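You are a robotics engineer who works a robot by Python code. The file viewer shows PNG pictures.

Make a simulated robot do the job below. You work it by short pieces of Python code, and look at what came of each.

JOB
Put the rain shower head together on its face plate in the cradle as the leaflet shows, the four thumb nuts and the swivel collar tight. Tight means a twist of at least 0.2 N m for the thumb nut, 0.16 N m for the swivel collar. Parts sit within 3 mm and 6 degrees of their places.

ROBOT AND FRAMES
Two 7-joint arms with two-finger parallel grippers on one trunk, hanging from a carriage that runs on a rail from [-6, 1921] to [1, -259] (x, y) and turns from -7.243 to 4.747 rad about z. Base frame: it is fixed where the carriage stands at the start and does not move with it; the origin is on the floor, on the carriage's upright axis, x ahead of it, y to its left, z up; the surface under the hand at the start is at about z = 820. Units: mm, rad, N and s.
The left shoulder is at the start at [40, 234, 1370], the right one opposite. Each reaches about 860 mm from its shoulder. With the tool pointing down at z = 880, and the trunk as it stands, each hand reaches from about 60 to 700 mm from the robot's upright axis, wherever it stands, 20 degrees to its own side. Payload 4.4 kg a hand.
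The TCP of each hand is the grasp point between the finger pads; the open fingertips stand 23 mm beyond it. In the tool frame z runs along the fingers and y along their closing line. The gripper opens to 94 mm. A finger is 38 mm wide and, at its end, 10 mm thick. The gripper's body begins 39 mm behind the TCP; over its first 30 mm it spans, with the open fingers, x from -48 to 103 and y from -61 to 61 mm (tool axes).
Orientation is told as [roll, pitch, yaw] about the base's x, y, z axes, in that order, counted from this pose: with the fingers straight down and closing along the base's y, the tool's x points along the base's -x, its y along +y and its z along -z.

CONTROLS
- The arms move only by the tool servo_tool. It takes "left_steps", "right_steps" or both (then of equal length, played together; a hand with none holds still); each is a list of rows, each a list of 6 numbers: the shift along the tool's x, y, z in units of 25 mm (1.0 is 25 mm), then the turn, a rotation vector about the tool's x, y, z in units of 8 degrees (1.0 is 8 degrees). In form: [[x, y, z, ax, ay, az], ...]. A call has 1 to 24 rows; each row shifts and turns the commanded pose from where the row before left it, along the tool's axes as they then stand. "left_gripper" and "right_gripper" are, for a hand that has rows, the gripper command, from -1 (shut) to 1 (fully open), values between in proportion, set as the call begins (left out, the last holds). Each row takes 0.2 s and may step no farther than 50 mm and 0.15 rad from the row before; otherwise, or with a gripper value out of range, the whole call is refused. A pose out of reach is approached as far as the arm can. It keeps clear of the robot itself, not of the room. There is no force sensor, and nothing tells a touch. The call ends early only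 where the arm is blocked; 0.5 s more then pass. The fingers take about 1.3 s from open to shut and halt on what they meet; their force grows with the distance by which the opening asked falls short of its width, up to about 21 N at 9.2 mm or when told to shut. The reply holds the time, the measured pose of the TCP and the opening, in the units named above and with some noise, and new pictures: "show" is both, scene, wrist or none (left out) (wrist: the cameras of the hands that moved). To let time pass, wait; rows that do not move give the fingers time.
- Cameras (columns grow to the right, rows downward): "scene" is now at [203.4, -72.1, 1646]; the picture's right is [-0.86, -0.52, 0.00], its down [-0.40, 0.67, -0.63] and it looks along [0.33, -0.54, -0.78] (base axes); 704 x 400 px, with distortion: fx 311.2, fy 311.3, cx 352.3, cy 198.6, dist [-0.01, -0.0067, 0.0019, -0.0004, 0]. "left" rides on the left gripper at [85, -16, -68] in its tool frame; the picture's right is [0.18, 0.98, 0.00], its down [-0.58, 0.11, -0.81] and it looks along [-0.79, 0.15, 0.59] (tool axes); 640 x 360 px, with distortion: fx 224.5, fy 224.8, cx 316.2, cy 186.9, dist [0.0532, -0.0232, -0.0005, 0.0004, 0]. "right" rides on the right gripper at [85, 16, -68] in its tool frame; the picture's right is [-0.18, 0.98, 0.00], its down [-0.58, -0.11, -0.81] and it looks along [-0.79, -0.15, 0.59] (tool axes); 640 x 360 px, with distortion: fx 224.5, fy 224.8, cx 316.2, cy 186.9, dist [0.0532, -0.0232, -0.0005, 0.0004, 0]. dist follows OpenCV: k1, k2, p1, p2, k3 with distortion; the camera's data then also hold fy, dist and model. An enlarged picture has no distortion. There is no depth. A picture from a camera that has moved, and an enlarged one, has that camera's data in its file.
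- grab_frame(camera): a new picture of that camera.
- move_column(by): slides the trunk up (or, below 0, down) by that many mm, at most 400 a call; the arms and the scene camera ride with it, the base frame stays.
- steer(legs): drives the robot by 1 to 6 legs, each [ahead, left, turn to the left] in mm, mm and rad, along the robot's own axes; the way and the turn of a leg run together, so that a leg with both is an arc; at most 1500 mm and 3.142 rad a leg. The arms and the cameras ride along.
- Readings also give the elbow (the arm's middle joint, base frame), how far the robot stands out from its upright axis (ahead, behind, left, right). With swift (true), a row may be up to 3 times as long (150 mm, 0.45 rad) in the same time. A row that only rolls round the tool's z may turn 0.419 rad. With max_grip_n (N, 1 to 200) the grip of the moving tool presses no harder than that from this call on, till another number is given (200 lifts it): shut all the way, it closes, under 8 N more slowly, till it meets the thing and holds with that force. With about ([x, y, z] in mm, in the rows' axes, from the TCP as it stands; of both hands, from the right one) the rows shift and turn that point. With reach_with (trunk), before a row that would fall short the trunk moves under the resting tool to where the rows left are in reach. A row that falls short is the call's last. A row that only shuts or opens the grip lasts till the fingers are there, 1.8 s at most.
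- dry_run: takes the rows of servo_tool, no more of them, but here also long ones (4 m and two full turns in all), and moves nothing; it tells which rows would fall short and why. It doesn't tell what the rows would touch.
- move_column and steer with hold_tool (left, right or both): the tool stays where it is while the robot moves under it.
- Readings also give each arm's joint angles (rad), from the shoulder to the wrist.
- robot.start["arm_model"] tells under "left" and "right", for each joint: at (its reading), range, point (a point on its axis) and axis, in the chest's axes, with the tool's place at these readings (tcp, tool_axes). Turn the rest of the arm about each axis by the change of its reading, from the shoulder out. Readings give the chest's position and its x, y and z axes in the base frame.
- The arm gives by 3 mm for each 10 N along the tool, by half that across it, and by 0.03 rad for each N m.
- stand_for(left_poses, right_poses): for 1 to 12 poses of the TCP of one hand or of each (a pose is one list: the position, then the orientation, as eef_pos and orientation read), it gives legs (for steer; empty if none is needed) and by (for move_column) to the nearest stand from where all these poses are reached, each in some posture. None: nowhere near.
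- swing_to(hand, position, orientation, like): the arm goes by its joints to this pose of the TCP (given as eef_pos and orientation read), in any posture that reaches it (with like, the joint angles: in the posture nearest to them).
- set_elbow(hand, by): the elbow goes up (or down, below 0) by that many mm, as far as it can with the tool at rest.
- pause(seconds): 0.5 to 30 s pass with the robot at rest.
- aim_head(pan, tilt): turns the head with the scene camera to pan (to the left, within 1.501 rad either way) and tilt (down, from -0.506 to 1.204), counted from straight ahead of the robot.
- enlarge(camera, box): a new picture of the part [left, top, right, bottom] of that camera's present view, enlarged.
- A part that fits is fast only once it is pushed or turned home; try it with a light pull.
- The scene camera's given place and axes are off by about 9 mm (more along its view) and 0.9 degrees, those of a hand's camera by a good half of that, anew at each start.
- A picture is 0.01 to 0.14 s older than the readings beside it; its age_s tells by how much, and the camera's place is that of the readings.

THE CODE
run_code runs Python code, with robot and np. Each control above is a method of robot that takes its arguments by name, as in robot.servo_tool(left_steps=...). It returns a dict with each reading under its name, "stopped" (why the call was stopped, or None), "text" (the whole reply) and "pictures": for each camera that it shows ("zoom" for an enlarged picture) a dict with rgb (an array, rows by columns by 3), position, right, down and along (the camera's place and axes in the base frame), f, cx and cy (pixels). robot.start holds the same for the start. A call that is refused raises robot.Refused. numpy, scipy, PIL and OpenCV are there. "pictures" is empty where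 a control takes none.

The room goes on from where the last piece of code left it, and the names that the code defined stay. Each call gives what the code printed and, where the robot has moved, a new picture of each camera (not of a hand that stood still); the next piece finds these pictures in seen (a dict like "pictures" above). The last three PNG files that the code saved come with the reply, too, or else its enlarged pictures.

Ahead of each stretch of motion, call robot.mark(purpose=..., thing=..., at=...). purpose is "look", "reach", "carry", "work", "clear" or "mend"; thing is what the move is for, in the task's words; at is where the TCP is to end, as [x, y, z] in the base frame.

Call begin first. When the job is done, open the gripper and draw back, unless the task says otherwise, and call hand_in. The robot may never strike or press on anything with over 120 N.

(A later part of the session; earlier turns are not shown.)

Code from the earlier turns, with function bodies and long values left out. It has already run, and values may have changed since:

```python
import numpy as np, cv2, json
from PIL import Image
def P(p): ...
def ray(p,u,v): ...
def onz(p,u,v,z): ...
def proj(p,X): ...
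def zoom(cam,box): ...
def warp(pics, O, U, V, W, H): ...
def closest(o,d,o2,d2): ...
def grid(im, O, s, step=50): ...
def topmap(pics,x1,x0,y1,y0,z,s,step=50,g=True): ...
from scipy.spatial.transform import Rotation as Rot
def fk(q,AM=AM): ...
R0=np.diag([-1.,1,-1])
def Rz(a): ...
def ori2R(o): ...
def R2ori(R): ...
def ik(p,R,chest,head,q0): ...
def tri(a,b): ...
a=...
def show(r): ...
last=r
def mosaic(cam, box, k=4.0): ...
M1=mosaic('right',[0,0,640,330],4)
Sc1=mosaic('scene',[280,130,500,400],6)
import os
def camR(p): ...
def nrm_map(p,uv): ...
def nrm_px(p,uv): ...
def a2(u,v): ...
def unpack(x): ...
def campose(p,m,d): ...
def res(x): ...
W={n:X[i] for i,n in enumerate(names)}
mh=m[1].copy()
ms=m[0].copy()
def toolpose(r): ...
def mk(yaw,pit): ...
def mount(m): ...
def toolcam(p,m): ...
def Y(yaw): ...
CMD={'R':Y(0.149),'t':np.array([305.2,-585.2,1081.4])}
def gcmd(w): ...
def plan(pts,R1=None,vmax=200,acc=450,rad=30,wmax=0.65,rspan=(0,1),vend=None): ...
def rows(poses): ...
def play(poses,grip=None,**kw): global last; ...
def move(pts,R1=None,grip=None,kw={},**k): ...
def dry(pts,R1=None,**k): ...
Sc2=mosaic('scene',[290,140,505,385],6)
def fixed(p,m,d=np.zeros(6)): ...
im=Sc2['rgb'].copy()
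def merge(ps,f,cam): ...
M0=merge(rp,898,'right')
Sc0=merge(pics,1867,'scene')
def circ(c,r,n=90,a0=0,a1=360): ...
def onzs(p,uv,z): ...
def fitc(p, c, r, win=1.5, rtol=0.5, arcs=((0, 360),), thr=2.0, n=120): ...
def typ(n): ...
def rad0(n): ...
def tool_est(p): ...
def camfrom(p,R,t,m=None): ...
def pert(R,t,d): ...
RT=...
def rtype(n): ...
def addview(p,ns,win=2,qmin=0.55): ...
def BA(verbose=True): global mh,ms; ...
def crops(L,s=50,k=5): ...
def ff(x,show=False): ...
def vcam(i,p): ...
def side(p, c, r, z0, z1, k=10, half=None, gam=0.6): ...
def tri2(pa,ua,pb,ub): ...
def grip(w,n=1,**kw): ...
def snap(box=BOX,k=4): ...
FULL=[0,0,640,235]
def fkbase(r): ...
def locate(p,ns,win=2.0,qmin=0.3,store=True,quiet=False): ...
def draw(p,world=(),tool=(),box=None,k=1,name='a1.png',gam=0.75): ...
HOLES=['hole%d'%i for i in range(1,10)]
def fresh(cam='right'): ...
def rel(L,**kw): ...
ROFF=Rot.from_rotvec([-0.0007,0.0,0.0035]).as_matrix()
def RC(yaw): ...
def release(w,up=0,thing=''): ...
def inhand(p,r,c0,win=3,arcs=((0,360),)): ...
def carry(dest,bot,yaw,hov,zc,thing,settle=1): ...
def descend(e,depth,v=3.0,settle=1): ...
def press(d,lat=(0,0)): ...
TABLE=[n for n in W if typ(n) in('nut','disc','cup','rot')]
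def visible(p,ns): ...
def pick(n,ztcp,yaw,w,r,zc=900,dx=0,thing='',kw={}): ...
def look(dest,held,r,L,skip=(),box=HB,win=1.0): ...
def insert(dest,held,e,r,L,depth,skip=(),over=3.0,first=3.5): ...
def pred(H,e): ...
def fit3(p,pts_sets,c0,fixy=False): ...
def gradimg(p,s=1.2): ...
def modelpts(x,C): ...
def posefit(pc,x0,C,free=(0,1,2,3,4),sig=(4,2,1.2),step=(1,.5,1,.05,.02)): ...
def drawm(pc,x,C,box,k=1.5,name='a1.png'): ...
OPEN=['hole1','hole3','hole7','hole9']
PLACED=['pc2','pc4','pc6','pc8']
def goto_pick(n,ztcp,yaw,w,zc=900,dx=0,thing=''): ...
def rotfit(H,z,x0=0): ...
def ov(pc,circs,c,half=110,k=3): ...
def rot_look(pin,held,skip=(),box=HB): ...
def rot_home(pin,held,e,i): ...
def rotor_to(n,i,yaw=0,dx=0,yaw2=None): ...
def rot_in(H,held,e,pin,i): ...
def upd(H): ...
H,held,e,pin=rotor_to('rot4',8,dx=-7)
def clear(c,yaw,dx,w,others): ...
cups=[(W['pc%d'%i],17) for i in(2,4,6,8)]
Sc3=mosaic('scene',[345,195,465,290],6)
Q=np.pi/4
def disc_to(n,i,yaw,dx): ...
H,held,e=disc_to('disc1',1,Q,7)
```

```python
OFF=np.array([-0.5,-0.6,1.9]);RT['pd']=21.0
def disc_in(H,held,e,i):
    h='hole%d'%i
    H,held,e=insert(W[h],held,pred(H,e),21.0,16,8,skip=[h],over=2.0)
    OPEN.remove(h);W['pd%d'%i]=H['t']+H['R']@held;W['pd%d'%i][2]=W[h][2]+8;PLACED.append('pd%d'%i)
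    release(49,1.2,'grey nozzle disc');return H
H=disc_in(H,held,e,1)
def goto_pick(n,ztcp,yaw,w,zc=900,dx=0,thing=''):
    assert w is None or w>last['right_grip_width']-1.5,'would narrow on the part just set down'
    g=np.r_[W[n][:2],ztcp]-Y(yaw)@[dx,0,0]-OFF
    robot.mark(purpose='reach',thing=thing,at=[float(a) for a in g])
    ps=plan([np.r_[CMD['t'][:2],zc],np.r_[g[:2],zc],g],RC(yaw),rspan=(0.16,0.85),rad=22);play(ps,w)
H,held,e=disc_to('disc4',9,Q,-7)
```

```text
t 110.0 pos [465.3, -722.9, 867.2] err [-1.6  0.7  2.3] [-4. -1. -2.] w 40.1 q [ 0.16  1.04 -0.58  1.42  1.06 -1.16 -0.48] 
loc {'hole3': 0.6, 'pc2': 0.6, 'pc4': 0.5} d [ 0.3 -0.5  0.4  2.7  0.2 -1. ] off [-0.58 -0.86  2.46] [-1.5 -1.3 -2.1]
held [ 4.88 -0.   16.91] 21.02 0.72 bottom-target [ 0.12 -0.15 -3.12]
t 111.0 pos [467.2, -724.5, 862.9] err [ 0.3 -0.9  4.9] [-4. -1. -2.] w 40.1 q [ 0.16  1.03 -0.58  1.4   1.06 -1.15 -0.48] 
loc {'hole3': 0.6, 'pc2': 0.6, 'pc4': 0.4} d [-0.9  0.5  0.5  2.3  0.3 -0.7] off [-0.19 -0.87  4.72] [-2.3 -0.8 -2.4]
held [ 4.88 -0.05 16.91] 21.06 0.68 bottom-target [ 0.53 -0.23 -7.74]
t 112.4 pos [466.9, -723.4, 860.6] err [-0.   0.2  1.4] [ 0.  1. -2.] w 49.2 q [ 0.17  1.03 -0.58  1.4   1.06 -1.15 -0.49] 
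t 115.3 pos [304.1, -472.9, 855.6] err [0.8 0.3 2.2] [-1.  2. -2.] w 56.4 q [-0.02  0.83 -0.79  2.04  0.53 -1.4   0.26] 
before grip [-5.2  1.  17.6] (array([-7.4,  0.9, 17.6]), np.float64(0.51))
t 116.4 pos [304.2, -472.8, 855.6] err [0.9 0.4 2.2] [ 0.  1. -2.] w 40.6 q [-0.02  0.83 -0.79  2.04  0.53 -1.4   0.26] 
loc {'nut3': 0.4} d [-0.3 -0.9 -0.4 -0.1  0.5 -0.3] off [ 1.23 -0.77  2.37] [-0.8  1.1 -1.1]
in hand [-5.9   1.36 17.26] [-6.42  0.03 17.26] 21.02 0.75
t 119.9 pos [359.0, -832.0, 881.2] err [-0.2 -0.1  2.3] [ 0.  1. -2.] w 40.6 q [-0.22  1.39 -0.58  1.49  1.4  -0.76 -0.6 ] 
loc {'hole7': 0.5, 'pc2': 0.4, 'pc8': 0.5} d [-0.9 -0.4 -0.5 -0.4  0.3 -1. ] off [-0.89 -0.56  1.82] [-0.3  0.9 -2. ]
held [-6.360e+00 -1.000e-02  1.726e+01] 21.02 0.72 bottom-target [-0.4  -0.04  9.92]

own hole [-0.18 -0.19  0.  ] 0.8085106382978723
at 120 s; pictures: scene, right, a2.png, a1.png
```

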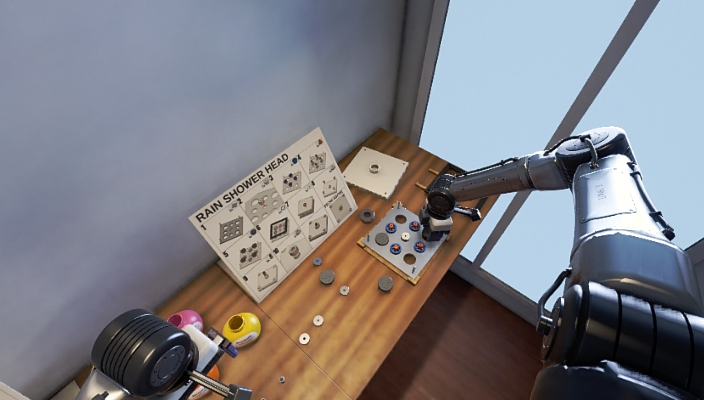

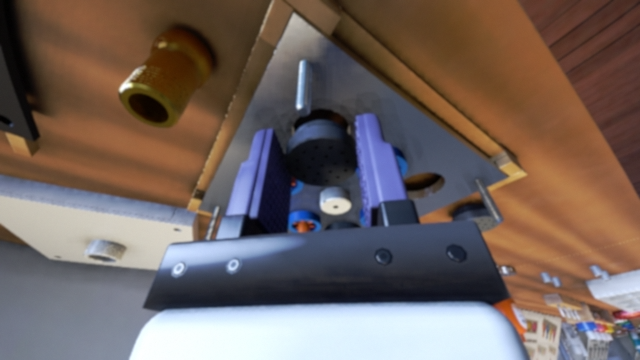

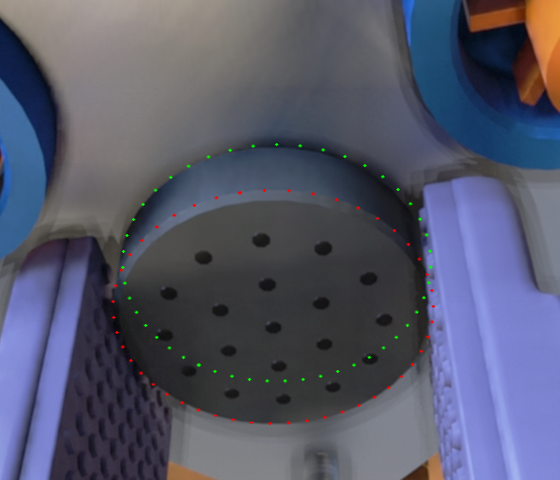

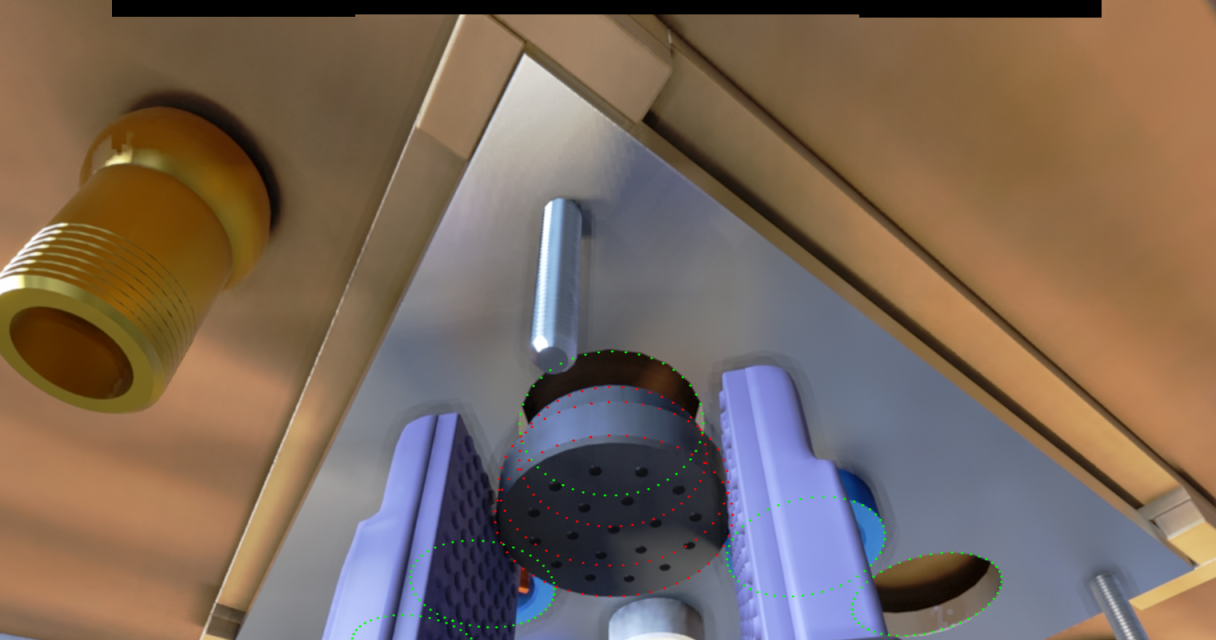

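```python
Hball=H;Hd1=None
HB=FULL
def look(dest,held,r,L,skip=(),box=FULL,win=1.0):
    H=snap(box);R,t=locate(H,[n for n in visible(H,OPEN+PLACED) if n not in skip])
    f=fitc(toolcam(H,mh),held,r,win,0.3);bot=f['c']+[0,0,L];e=t+R@bot-dest
    print('held',f['c'].round(2),round(f['r'],2),round(f['q'],2),'bottom-target',e.round(2))
    return H,f['c'],e
e[:2]+=[0.1,0.1]
H=disc_in(H,held,e,9)
H,held,e=disc_to('disc2',3,-Q,7)
```

```text
t 121.3 pos [358.0, -831.8, 869.1] err [-1.3  0.2  3.6] [ 0.  1. -2.] w 40.6 q [-0.2   1.35 -0.59  1.45  1.38 -0.77 -0.62] 
loc {'hole7': 0.6, 'pc6': 0.8, 'pc8': 0.4} d [ 0.4 -0.4 -0.4 -0.5 -0.2 -0.6] off [-0.32 -0.84  2.31] [-0.9  0.5 -1.5]
held [-6.39 -0.02 17.26] 21.05 0.7 bottom-target [ 0.3  -0.36 -3.01]
t 122.2 pos [359.1, -833.3, 863.1] err [-0.2 -1.3  4.6] [ 1.  1. -1.] w 40.6 q [-0.19  1.33 -0.59  1.44  1.37 -0.78 -0.63] 
loc {'hole7': 0.6, 'pc6': 2.0, 'pc8': 0.5} d [ 0.   0.6 -0.5  0.3 -0.1 -0.3] off [-0.57 -0.23  4.29] [-0.   1.4 -0.6]
held [-6.38 -0.1  17.26] 21.1 0.61 bottom-target [ 0.06  0.21 -8.02]
t 123.2 pos [358.0, -832.2, 861.9] err [-1.3 -0.2  2.2] [ 1.  1. -1.] w 49.4 q [-0.19  1.33 -0.59  1.44  1.37 -0.78 -0.63] 
t 127.3 pos [514.0, -538.9, 855.8] err [-0.5 -0.6  2.4] [-5.  0.  2.] w 56.4 q [ 0.32  0.66 -0.57  1.45  0.72 -1.43  1.3 ] 
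before grip [ 7.1 -0.3 17. ] (array([ 7.1, -0.4, 17. ]), np.float64(0.97))
t 128.6 pos [514.0, -539.3, 855.3] err [-0.5 -1.   1.9] [-5.  0.  2.] w 40.4 q [ 0.32  0.66 -0.57  1.45  0.72 -1.43  1.3 ] 
loc {'nut3': 0.2, 'nut4': 0.5, 'disc3': 1.2} d [ 0.1 -0.1  0.1  2.2 -0.5  0.3] off [-0.1  -0.82  1.69] [-3.6  0.4  1.9]
in hand [ 7.46 -0.1  16.57] [ 7.51  0.06 16.57] 20.99 0.83
t 131.7 pos [468.7, -831.6, 879.7] err [-0.2  0.9  1.5] [1. 3. 3.] w 40.4 q [ 0.1   1.01 -0.28  1.16  1.1  -1.22  0.71] 
loc {'pc2': 0.6, 'pc6': 1.2, 'pd9': 1.4} d [-0.2  0.1  0.5 -1.1 -4.6  0.4] off [-0.74  0.29  2.39] [-0.9 -2.3  3.5]
held [ 7.55  0.06 16.57] 20.97 0.82 bottom-target [-0.2   0.91 10.48]
pc2 [0.54 0.42] pc6 [ 0.18 -0.37] 
own hole [ 0.19 -0.07  0.  ] 0.9361702127659575
at 132 s; pictures: scene, right, a2.png, a1.png
```

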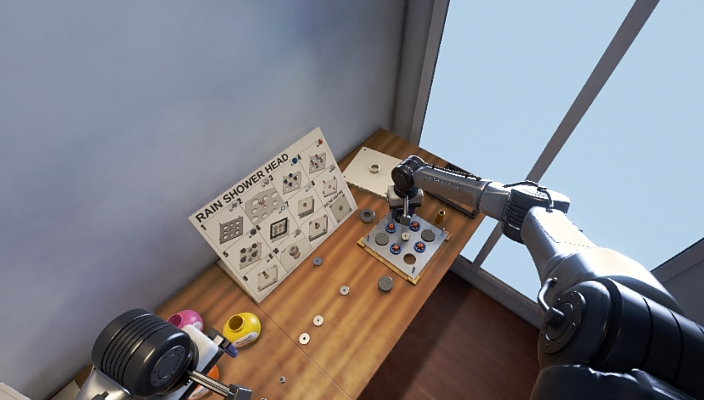

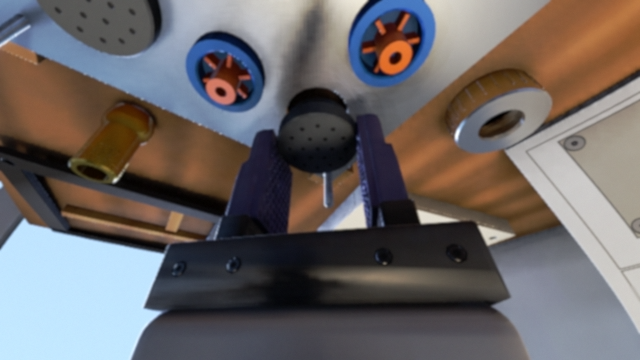

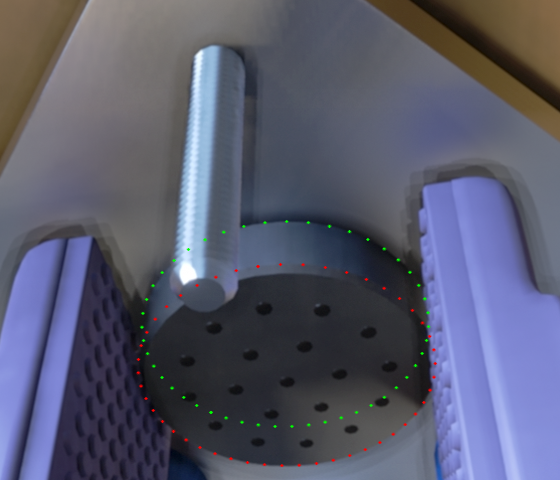

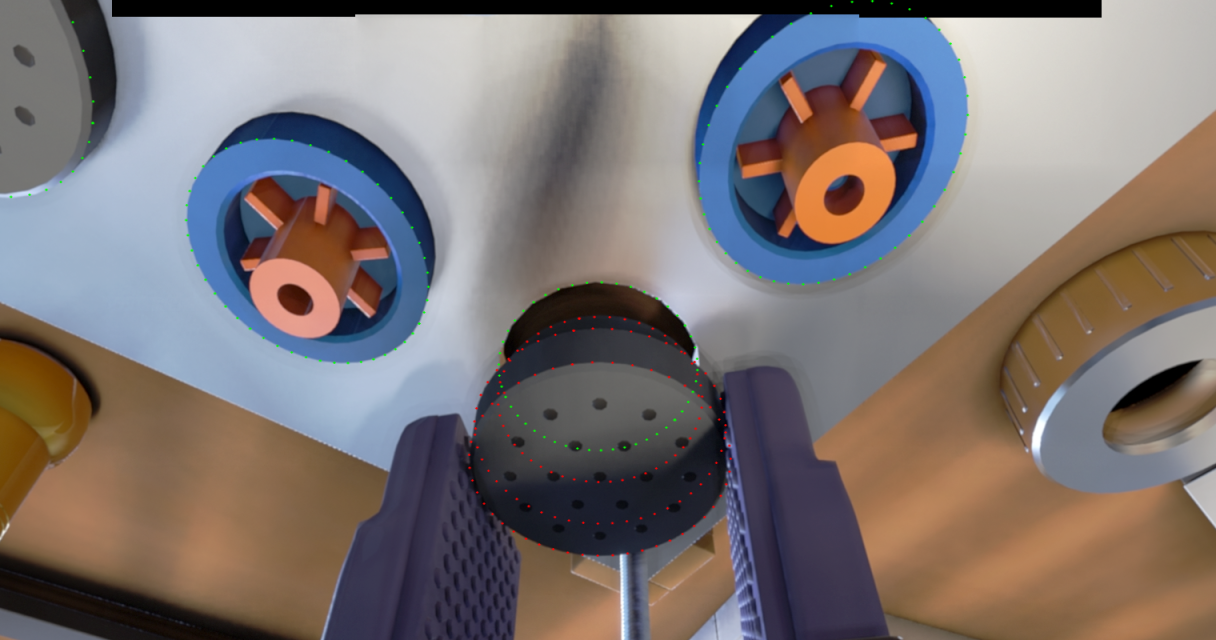

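```python
Hd3=H
PLACED=[p for p in PLACED if typ(p)=='pc']
def disc_in(H,held,e,i):
    h='hole%d'%i
    H,held,e=insert(W[h],held,pred(H,e),21.0,16,8,skip=[h],over=2.0)
    OPEN.remove(h);release(49,1.2,'grey nozzle disc');return H
e[:2]-=[0.19,-0.07]
OFF=np.array([-0.5,-0.3,2.1])
Hd3b=disc_in(H,held,e,3)
H,held,e=disc_to('disc3',7,-Q,-7)
```

```text
t 133.1 pos [468.3, -832.2, 864.6] err [-0.8  1.   0.4] [1. 3. 3.] w 40.4 q [ 0.12  0.98 -0.29  1.1   1.08 -1.2   0.68] 
loc {'pc2': 0.7, 'pc6': 0.9} d [-0.2 -0.5  1.2 -0.4 -1.1 -0.3] off [-0.58  0.22  2.02] [0.3 1.4 2.6]
held [ 7.55  0.06 16.57] 20.98 0.84 bottom-target [ 0.1   0.22 -3.85]
t 134.0 pos [469.2, -833.7, 861.1] err [ 0.1 -0.5  3. ] [-1.  4.  3.] w 40.4 q [ 0.13  0.97 -0.3   1.09  1.08 -1.2   0.68] 
loc {'pc2': 0.6, 'pc6': 0.9} d [-0.4  0.6  0.5 -0.5 -1.6 -0.6] off [-0.31 -0.1   4.08] [-1.1  2.6  1.8]
held [ 7.55  0.06 16.57] 21.0 0.84 bottom-target [ 0.34 -0.14 -7.94]
t 135.2 pos [468.5, -833.2, 861.4] err [-0.6 -0.   2.1] [-1.  4.  3.] w 49.5 q [ 0.13  0.97 -0.3   1.09  1.08 -1.2   0.68] 
t 137.8 pos [367.9, -617.6, 855.5] err [-0.2  0.7  2.3] [1. 1. 2.] w 56.7 q [-0.18  0.93 -0.39  1.83  0.77 -1.27  1.39] 
before grip [-7.1 -0.7 16.6] (array([-6.8,  0.2, 16.6]), np.float64(0.47))
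t 139.1 pos [368.4, -617.8, 855.7] err [0.3 0.5 2.5] [1. 1. 2.] w 40.5 q [-0.18  0.93 -0.39  1.83  0.77 -1.27  1.39] 
loc {'nut3': 0.3, 'nut4': 0.4} d [-0.7 -0.6 -0.4  0.   2.8 -0.5] off [-0.29 -0.57  1.86] [1.1 3.6 0.8]
in hand [-6.72  0.08 16.53] [-6.8  -0.05 16.53] 21.11 0.58
t 141.2 pos [359.9, -723.4, 880.1] err [ 1.4 -0.5  2.1] [1. 1. 2.] w 40.5 q [-0.38  1.13 -0.2   1.76  0.99 -1.1   1.23] 
loc {'pc4': 0.5, 'pc6': 0.4} d [-1.2  0.4  0.1 -0.4  0.1  0.8] off [-0.36  0.31  2.32] [0.1 2.  2.4]
held [-6.78 -0.08 16.53] 21.13 0.66 bottom-target [ 0.03  0.63 10.2 ]

own hole [ 0.03 -0.05  0.  ] 0.851063829787234
at 141 s; pictures: scene, right, a2.png, a1.png
```

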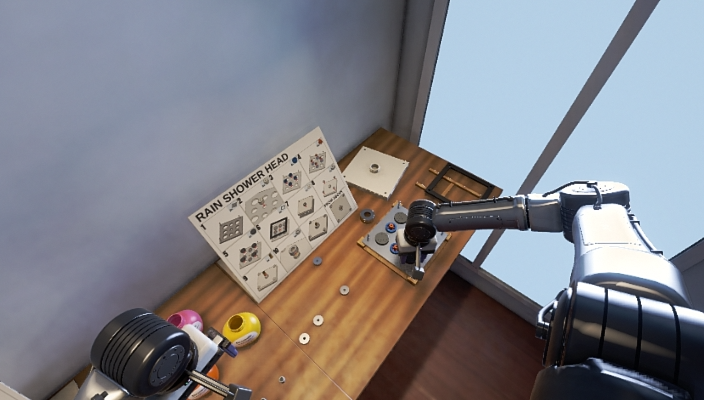

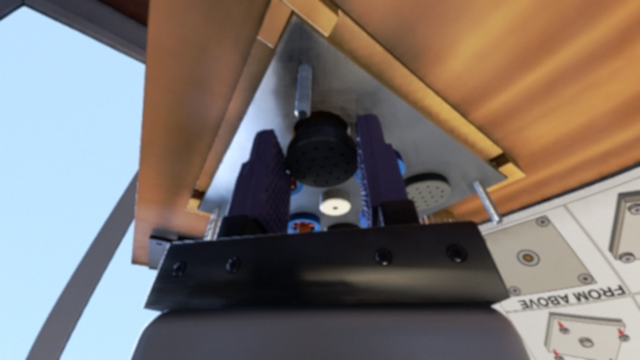

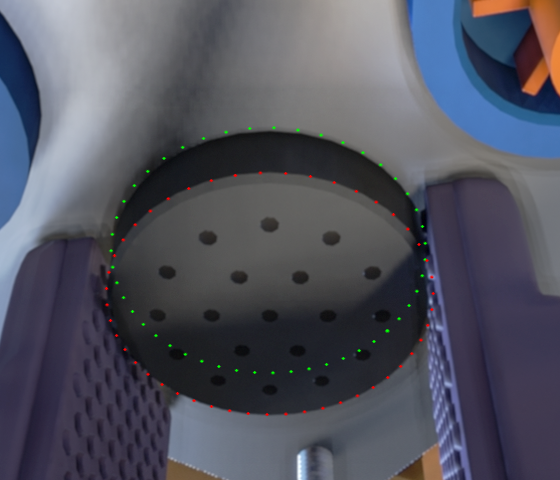

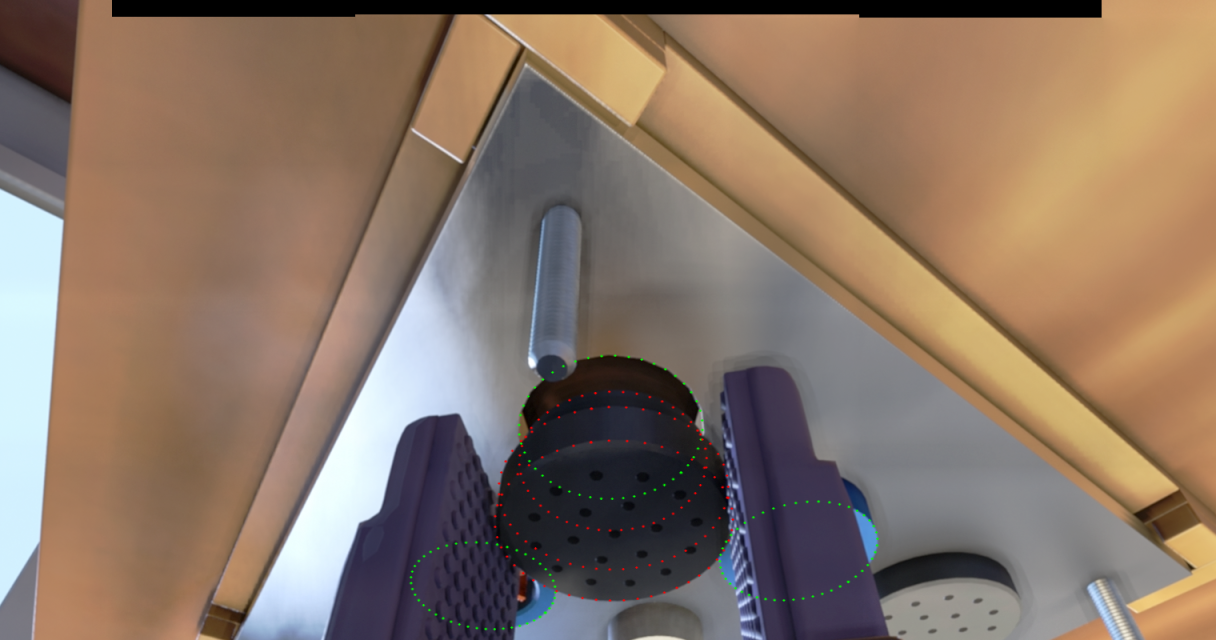

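```python
Hd7=H
H=disc_in(H,held,e,7)
Sc4=mosaic('scene',[340,140,510,260],6)
c4=fixed(Sc4,ms)
Image.fromarray(topmap([c4],520,250,-880,-1200,837,3.5,20)).save('a1.png')
print(last['text'])
```

```text
t 142.5 pos [359.1, -722.8, 866.3] err [0.5 0.4 2. ] [1. 4. 3.] w 40.5 q [-0.36  1.1  -0.23  1.72  0.98 -1.09  1.2 ] 
loc {'pc4': 0.5, 'pc8': 0.5} d [-0.2 -0.4  0.8 -0.8 -0.5 -0.2] off [-0.43 -0.34  3.24] [0.4 2.8 2.1]
held [-6.800e+00 -1.000e-02  1.653e+01] 21.13 0.74 bottom-target [ 0.04 -0.28 -2.58]
t 143.4 pos [358.5, -724.2, 862.2] err [-0.1 -1.   5.3] [-1.  1. -0.] w 40.5 q [-0.35  1.09 -0.24  1.71  0.97 -1.09  1.2 ] 
loc {'pc4': 0.5, 'pc8': 0.4} d [-0.4  1.1  0.1 -0.2 -0.2 -0. ] off [-0.3  -0.15  4.99] [-1.4  0.8  1. ]
held [-6.75 -0.1  16.53] 21.18 0.66 bottom-target [ 0.13 -0.18 -8.23]
t 144.6 pos [357.0, -724.9, 861.6] err [-1.6 -1.7  3.5] [-3. -1. -0.] w 48.4 q [-0.35  1.09 -0.23  1.71  0.97 -1.09  1.19] 
time: 144.6
left_eef_pos: [446.1, -205.3, 1107.3]
left_orientation: [0.002, 0.001, 0.148]
left_grip_width: 93.9
left_joint angles: [1.143, 0.257, -1.346, 1.785, 1.185, -1.756, 1.447]
left_elbow: [334.2, 97.2, 1221.5]
right_eef_pos: [357.0, -724.9, 861.6]
right_orientation: [-0.001, -0.002, -0.789]
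right_grip_width: 48.4
right_joint angles: [-0.353, 1.091, -0.234, 1.707, 0.97, -1.087, 1.194]
right_elbow: [93.1, -812.9, 1188.9]
right joints allow a turn about the tool's z of: [4.189, -4.363]
trunk travel left (down, up): [-507.0, 263.0]
robot x, y, heading: [2.2, -257.2, 0.15]
stands out: [496.0, 94.0, 361.0, 639.0]
chest position: [0.8, -255.7, 1368.4]
chest axes: [[0.9891, 0.1476, -0.0004], [-0.1476, 0.9891, -0.0005], [0.0004, 0.0005, 1.0]]
head pan, tilt: [-1.028, 0.89]
at 145 s; pictures: scene, right, a2.png, a1.png
```

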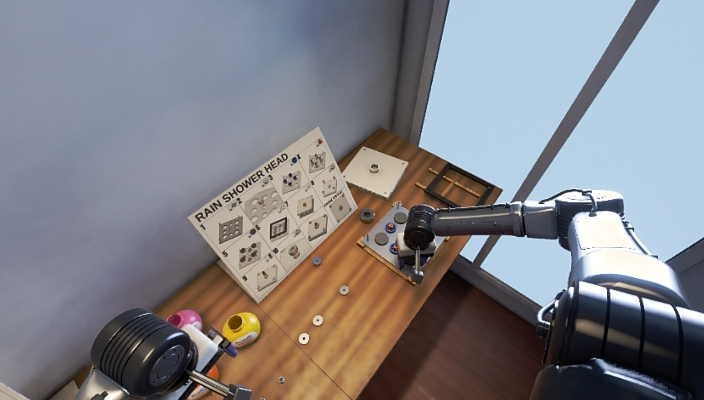

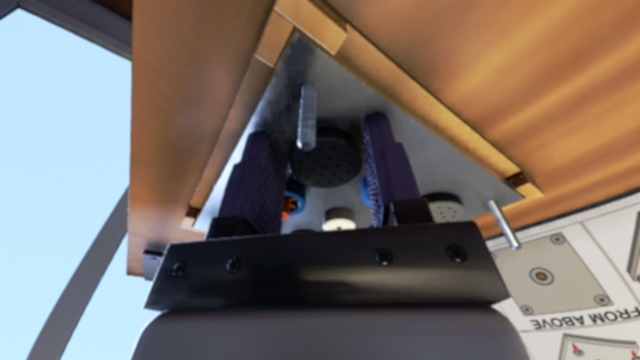

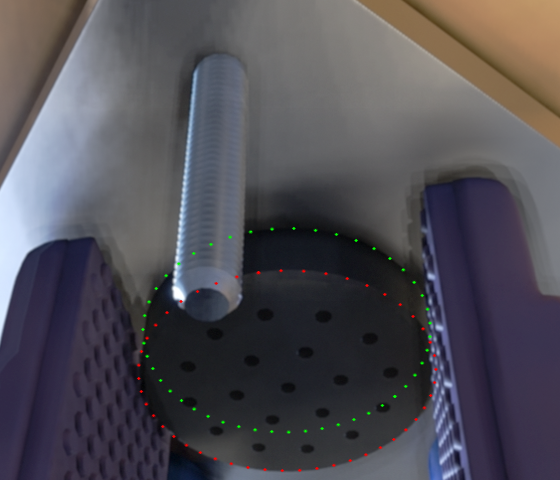

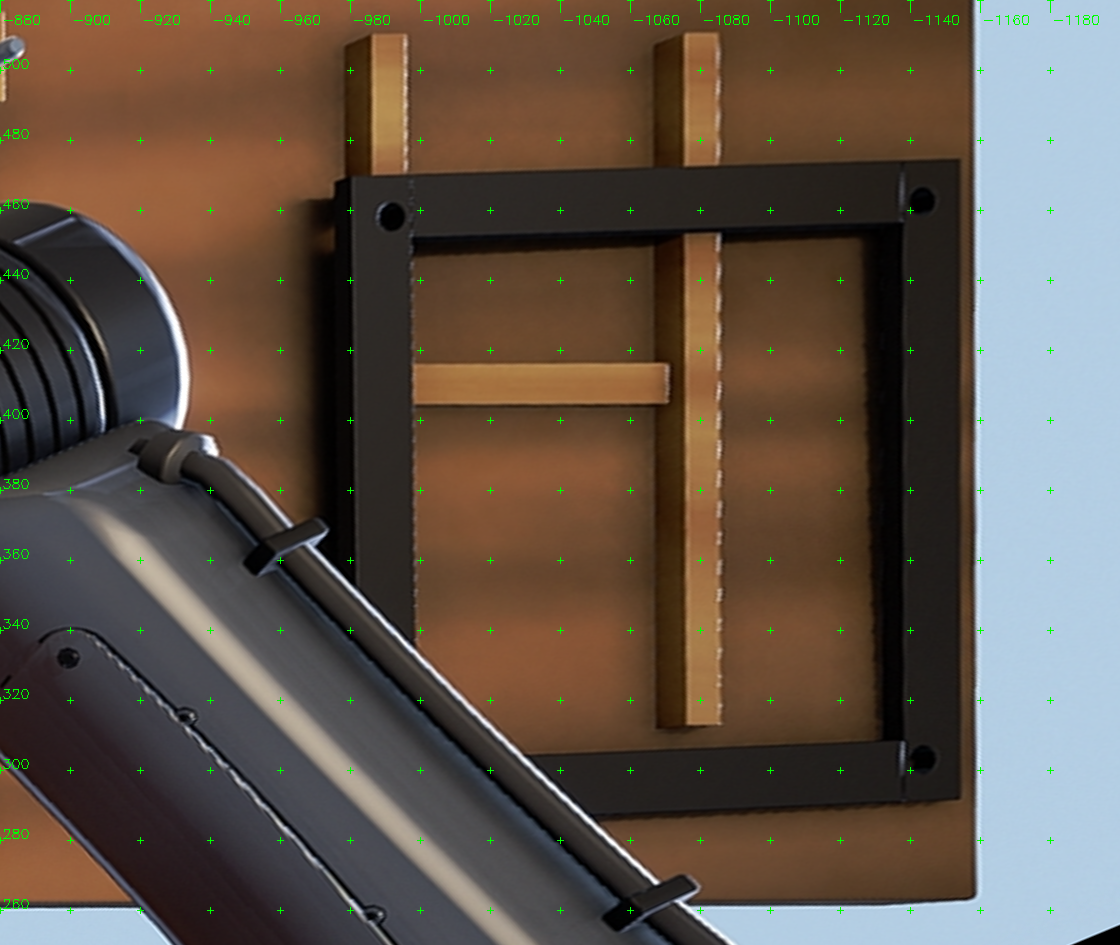

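```python
cams={'M0':vcam(0,M0),'M1':vcam(1,M1),'Sc0':vcam(3,Sc0),'Sc1':vcam(4,Sc1),'Sc2':vcam(5,Sc2),'Sc4':c4,'Hb':camfrom(Hball,Hball['R'],Hball['t']),'Hd3':camfrom(Hd3,Hd3['R'],Hd3['t'])}
def trin(L):
    A=np.zeros((3,3));b=np.zeros(3)
    for o,d,w in L: M=(np.eye(3)-np.outer(d,d))*w;A+=M;b+=M@o
    X=np.linalg.solve(A,b);return X,[round(float(np.linalg.norm(np.cross(X-o,d))),2) for o,d,w in L]
for g in ('gas1','gas2','gas3','gas4'):
    L=[];nm=[]
    for k in ('M0','M1','Sc0','Sc1','Sc2','Sc4'):
        pc=cams[k];f=fitc(pc,W[g],3.5,4,0.4,thr=1.0)
        if f and f['q']>0.6: d=f['c']-pc['position'];L.append((pc['position'],d/np.linalg.norm(d),1));nm.append((k,f['c'][:2].round(1).tolist(),round(f['q'],1)))
    print(g,nm);print('  ',trin(L))
im=[draw(dict(cams['M1']),box=[0,0,140,160],k=1.2,name=None,gam=0.5) if False else (255*(M1['rgb'][:700,:600]/255.)**0.5).astype(np.uint8)]
a=(255*(Hd3['rgb']/255.)**0.5).astype(np.uint8);print(a.shape)
Image.fromarray(np.hstack([im[0],a[-700:,:1100]])).save('a1.png')
```

```text
gas1 [('M0', [460.9, -996.5], np.float64(0.8)), ('M1', [460.2, -993.6], np.float64(0.7))]
   (array([ 457.12993533, -988.41507333,  841.08739171]), [0.01, 0.01])
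gas2 [('Sc0', [462.6, -1142.3], np.float64(0.6)), ('Sc1', [462.9, -1143.2], np.float64(0.6)), ('Sc2', [462.9, -1143.1], np.float64(0.6)), ('Sc4', [462.8, -1143.1], np.float64(0.7))]
   (array([  463.63832327, -1146.00744983,   834.39702718]), [0.19, 0.1, 0.13, 0.03])
gas3 [('Sc1', [297.2, -993.6], np.float64(0.8)), ('Sc2', [297.3, -993.5], np.float64(0.8))]
   (array([  329.02914086, -1252.55199766,   536.9773416 ]), [0.02, 0.02])
gas4 [('Sc1', [309.0, -1140.6], np.float64(0.7))]
Traceback (most recent call last):
  File "code51", line 11, in <module>
    print(g,nm);print('  ',trin(L))
                           ~~~~^^^
  File "code51", line 5, in trin
    X=np.linalg.solve(A,b);return X,[round(float(np.linalg.norm(np.cross(X-o,d))),2) for o,d,w in L]
numpy.linalg.LinAlgError: Singular matrix
at 145 s; pictures: none, as the robot has not moved
```

```python
G0={'gas1':np.array([457.2,-988.5,841]),'gas2':np.array([463.6,-1146,834]),'gas3':np.array([296.8,-990,841]),'gas4':np.array([303.5,-1146,834])}
rowsim=[];GC={}
for g in G0:
    r_=[]
    for k in ('M0','M1','Sc0','Sc1','Sc2','Sc4'):
        pc=cams[k];u,v=proj(pc,G0[g])[0];h,w=pc['rgb'].shape[:2];s=40
        if s<u<w-s and s<v<h-s:
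            u,v=int(u),int(v);c=pc['rgb'][v-s:v+s,u-s:u+s];c=cv2.resize((255*(c/255.)**0.45).astype(np.uint8),(240,240),interpolation=cv2.INTER_CUBIC);GC[g,k]=(u-s,v-s)
            cv2.drawMarker(c,(121,121),(0,255,0),0,8,1);cv2.putText(c,g+k,(2,12),0,.45,(255,255,0),1)
        else: c=np.zeros((240,240,3),np.uint8)
        r_.append(c)
    rowsim.append(np.hstack(r_))
Image.fromarray(np.vstack(rowsim)).save('a1.png')
a=(255*(Hd3['rgb']/255.)**0.5).astype(np.uint8);Image.fromarray(a[350:,:1100]).save('a2.png')
```

```text
at 145 s; pictures: a1.png, a2.png
```

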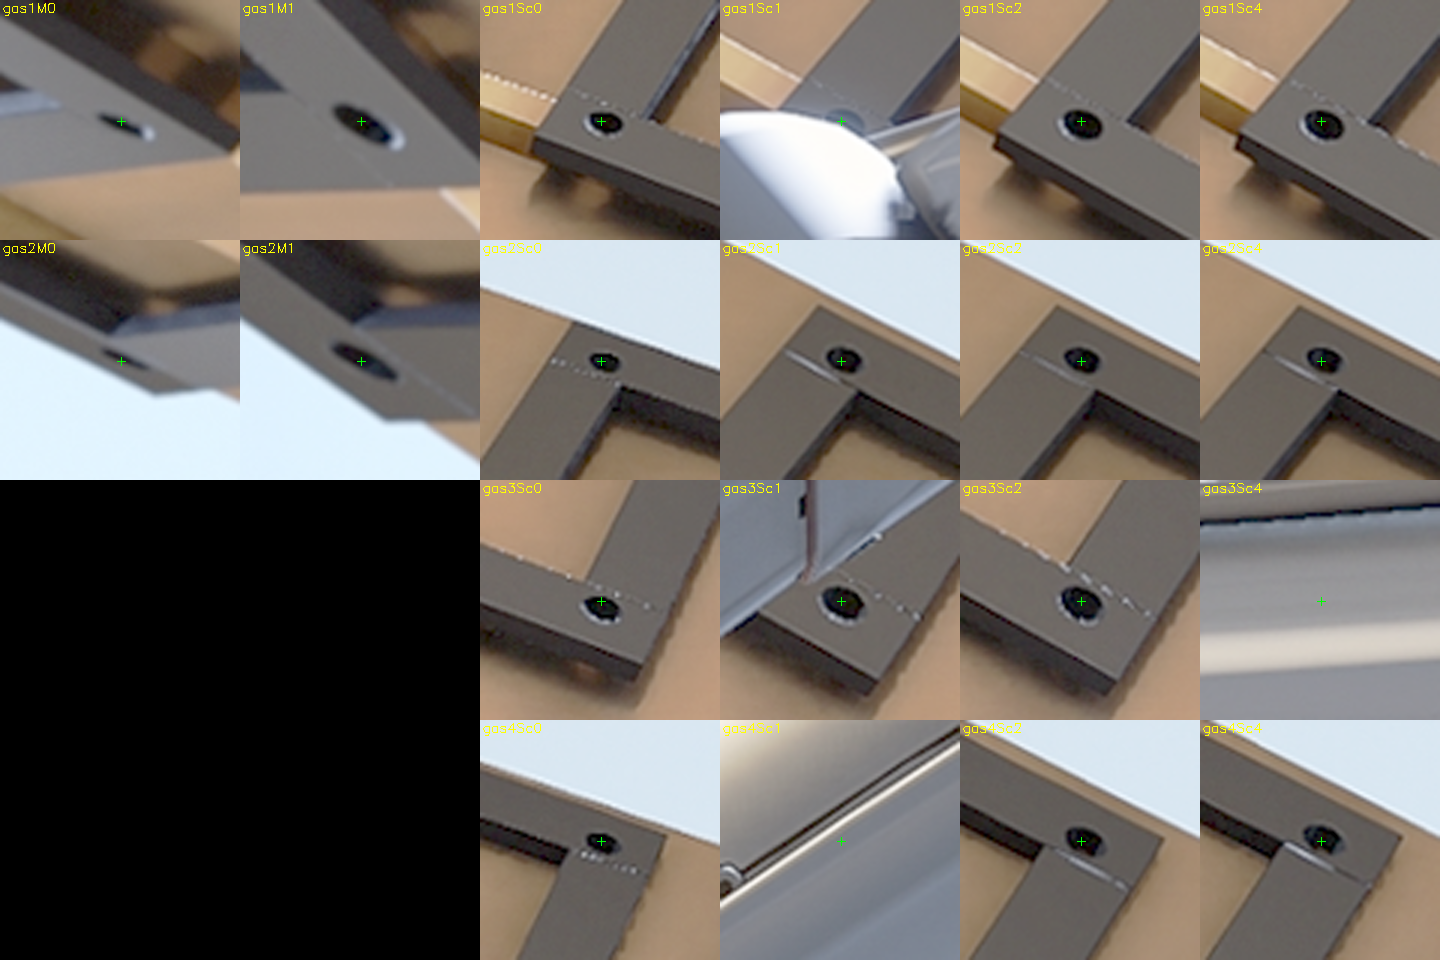

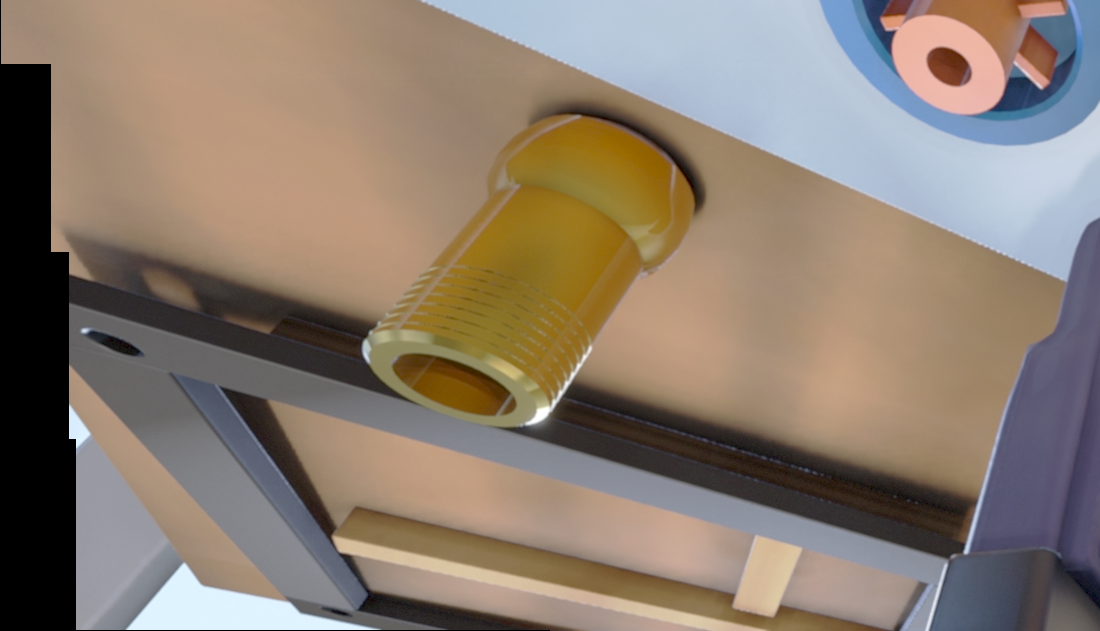

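```python
PK={'gas1':{'M0':(125,126),'M1':(127,127),'Sc0':(123,123),'Sc2':(122,126),'Sc4':(123,126)},
'gas2':{'M0':(126,120),'M1':(126,121),'Sc0':(124,122),'Sc1':(124,120),'Sc2':(122,120),'Sc4':(125,120)},
'gas3':{'Sc0':(122,129),'Sc1':(122,125),'Sc2':(121,124)},'gas4':{'Sc0':(123,123),'Sc2':(125,121),'Sc4':(124,119)}}
GP={}
for g in PK:
    L=[(cams[k]['position'],ray(cams[k],*(np.array(GC[g,k])+np.array(uv)/3-0.33)),1) for k,uv in PK[g].items()]
    if g=='gas3': L.append((cams['Hd3']['position'],ray(cams['Hd3'],112,692),1))
    if g=='gas4': L.append((cams['Hd3']['position'],ray(cams['Hd3'],338,961),1))
    GP[g],r_=trin(L);print(g,GP[g].round(1),r_)
for a,b in (('gas1','gas2'),('gas1','gas3'),('gas2','gas4'),('gas3','gas4'),('gas1','gas4'),('gas2','gas3')): print(a,b,np.linalg.norm(GP[a]-GP[b]).round(1))
X=np.array(list(GP.values()));c=X.mean(0);u,s,vt=np.linalg.svd(X-c);print(c,vt[2],(X-c)@vt[2])
# rail 2 near end, top corners; ball
print(tri2(cams['Hd3'],(333,541+350),cams['Sc2'],(1146,344)))
print(tri2(cams['Hd3'],(455,385+350),cams['Sc2'],(915,438)))
Image.fromarray(cv2.resize((255*(Sc2['rgb'][130:500,740:1260]/255.)**0.5).astype(np.uint8),None,fx=2.5,fy=2.5,interpolation=cv2.INTER_CUBIC)).save('a1.png')
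```

```text
gas1 [ 456.9 -987.2  841.9] [0.37, 0.19, 0.2, 0.29, 0.33]
gas2 [  464.2 -1147.6   832.8] [0.29, 0.4, 0.25, 0.07, 0.01, 0.34]
gas3 [ 297.2 -994.9  834.7] [0.3, 0.06, 0.22, 0.54]
gas4 [  304.3 -1155.8   825.6] [0.42, 0.21, 0.15, 0.18]
gas1 gas2 160.8
gas1 gas3 160.0
gas2 gas4 160.2
gas3 gas4 161.4
gas1 gas4 228.0
gas2 gas3 226.2
[  380.64440479 -1071.37834042   833.76618992] [ 0.0420303   0.05835161 -0.99741092] [ 0.0115862  -0.01157474 -0.01154352  0.01153206]
(array([  314.3, -1085.5,   829.5]), array([  313.1, -1084.8,   828.7]))
(array([ 370.1, -908.6,  869.2]), array([ 371.1, -909.3,  870. ]))
at 145 s; pictures: a1.png
```

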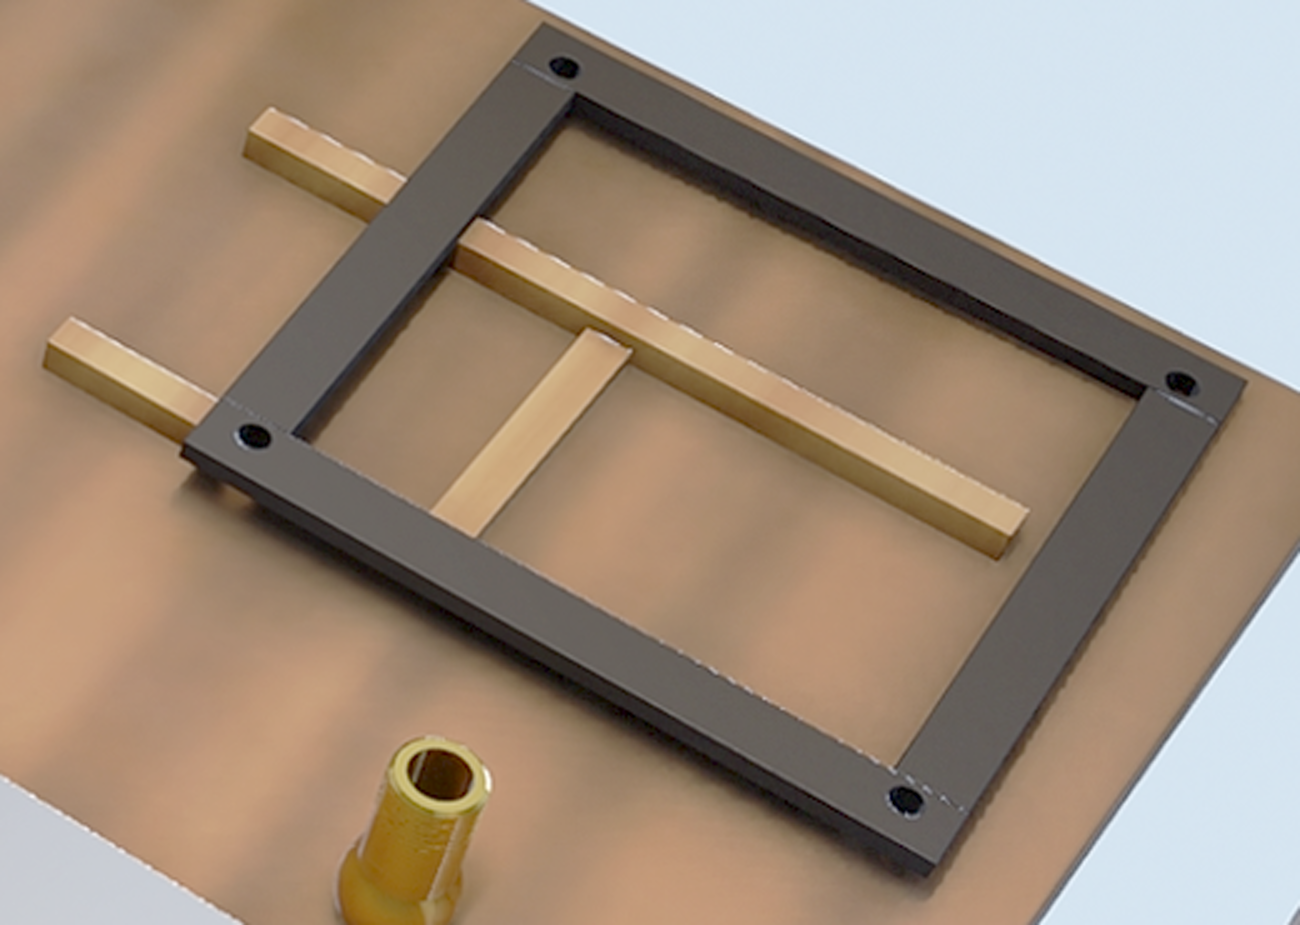

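```python
def kabsch(A,B):
    ca,cb=A.mean(0),B.mean(0);u,s,vt=np.linalg.svd((B-cb).T@(A-ca));R=u@np.diag([1,1,np.linalg.det(u@vt)])@vt;return R,cb-R@ca
SQ=np.array([[80,80,0],[80,-80,0],[-80,80,0],[-80,-80,0.]])
Rgs,tgs=kabsch(SQ,np.array([GP[g] for g in('gas1','gas2','gas3','gas4')]));print(tgs,Rot.from_matrix(Rgs).as_euler('xyz'))
HL=np.array([[50,50],[52,0],[50,-50],[0,52],[0,0],[0,-52],[-50,50],[-52,0],[-50,-50.]])
Rp,tp=kabsch(np.c_[HL,np.zeros(9)],np.array([W[h] for h in HOLES]));PYAW=np.arctan2(Rp[1,0],Rp[0,0]);Rp=Rz(PYAW);print(tp,PYAW)
for p,k in ((Hball,3),(Hd7,2),(Hd3,1)):
    pc=camfrom(p,p['R'],p['t']);c=tp+Rp@SQ[k]
    for z in (873,874,875,876):
        f=fitc(pc,np.r_[c[:2],z],2.0,1.2,0.4)
        if f: print(k,z,(f['c']-c)[:2].round(2),round(f['r'],2),round(f['q'],2),end=' | ')
    print()
Rgr=Rgs@R0;tgr=tgs+Rgs@[0,82.5,15.5]
print(tgr,R2ori(Rgr))
path=[np.r_[CMD['t'][:2],925],np.r_[tgr[:2]+[-2.9,-4],925]-OFF*[1,1,0],tgr-OFF]
print(dry(path,ROFF.T@Rgr,rspan=(0.16,0.8)))
```

```text
[  380.64440479 -1071.37834042   833.76618992] [ 0.056384   -0.04475855  0.04606204]
[ 412.9795967  -777.8938712   837.55487062] 0.002880735401725768
3 873 [0.19 0.03] 1.99 0.88 | 3 874 [-0.44 -0.31] 1.96 0.91 | 3 875 [-1.07 -0.64] 1.93 0.9 | 3 876 [1.55 0.94] 1.93 0.26 | 
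2 873 [ 0.14 -0.42] 1.96 0.92 | 2 874 [-0.21  0.23] 1.94 0.92 | 2 875 [-0.55  0.87] 1.91 0.92 | 2 876 [-0.88  1.52] 1.89 0.68 | 
1 873 [ 0.87 -0.98] 1.95 0.91 | 1 874 [-0.14  0.31] 1.92 0.91 | 1 875 [-1.15  1.61] 1.89 0.91 | 1 876 [ 0.2  -0.15] 2.1 0.27 | 
[ 375.99239649 -990.01083622  853.87061927] [ 0.056384   -0.04475855  0.04606204]
every row is in reach
at 145 s; pictures: scene
```

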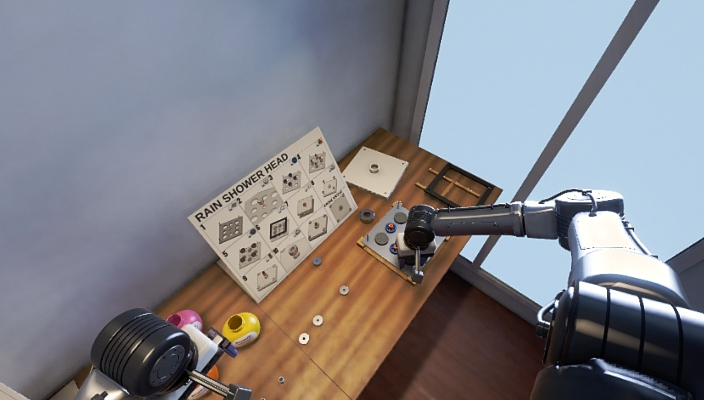

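```python
STUD=[tp+Rp@s+[0,0,36] for s in SQ]
robot.mark(purpose='reach',thing='gasket',at=[float(a) for a in tgr])
move(path,ROFF.T@Rgr,rspan=(0.16,0.8),rad=22)
def seg(a,b,n=30): return np.linspace(a,b,n)
def sqr(h,z): 
    c=[[h,h,z],[h,-h,z],[-h,-h,z],[-h,h,z]];return [seg(c[i],c[(i+1)%4],60) for i in range(4)]
def gasket_lines(): return sqr(91,0)+sqr(74,0)+[circ(s,3.8,16) for s in SQ]
def drawL(pc,R,t,Ls,im=None,col=(0,255,0),gam=0.55):
    if im is None: im=(255*(pc['rgb']/255.)**gam).astype(np.uint8)
    for L in Ls:
        X=L@R.T+t;ok=(X-pc['position'])@pc['along']>15
        for u,v in proj(pc,X[ok]):
            if abs(u)<5000 and abs(v)<5000: cv2.circle(im,(int(u*16),int(v*16)),18,col,-1,cv2.LINE_AA,4)
    return im
G=snap([0,0,640,260]);G['R'],G['t']=tool_est(G);pc=camfrom(G,G['R'],G['t'])
im=drawL(pc,Rgs,tgs,gasket_lines());Image.fromarray(cv2.resize(im[:,:1900],None,fx=.75,fy=.75,interpolation=cv2.INTER_AREA)).save('a1.png')
```

```text
t 147.5 pos [376.1, -990.0, 854.8] err [-0.4 -0.3  3. ] [ 2.  3. -1.] w 49.2 q [ 0.17  1.02 -0.25  0.49  1.42 -1.09 -0.84]
at 147 s; pictures: scene, right, a1.png
```

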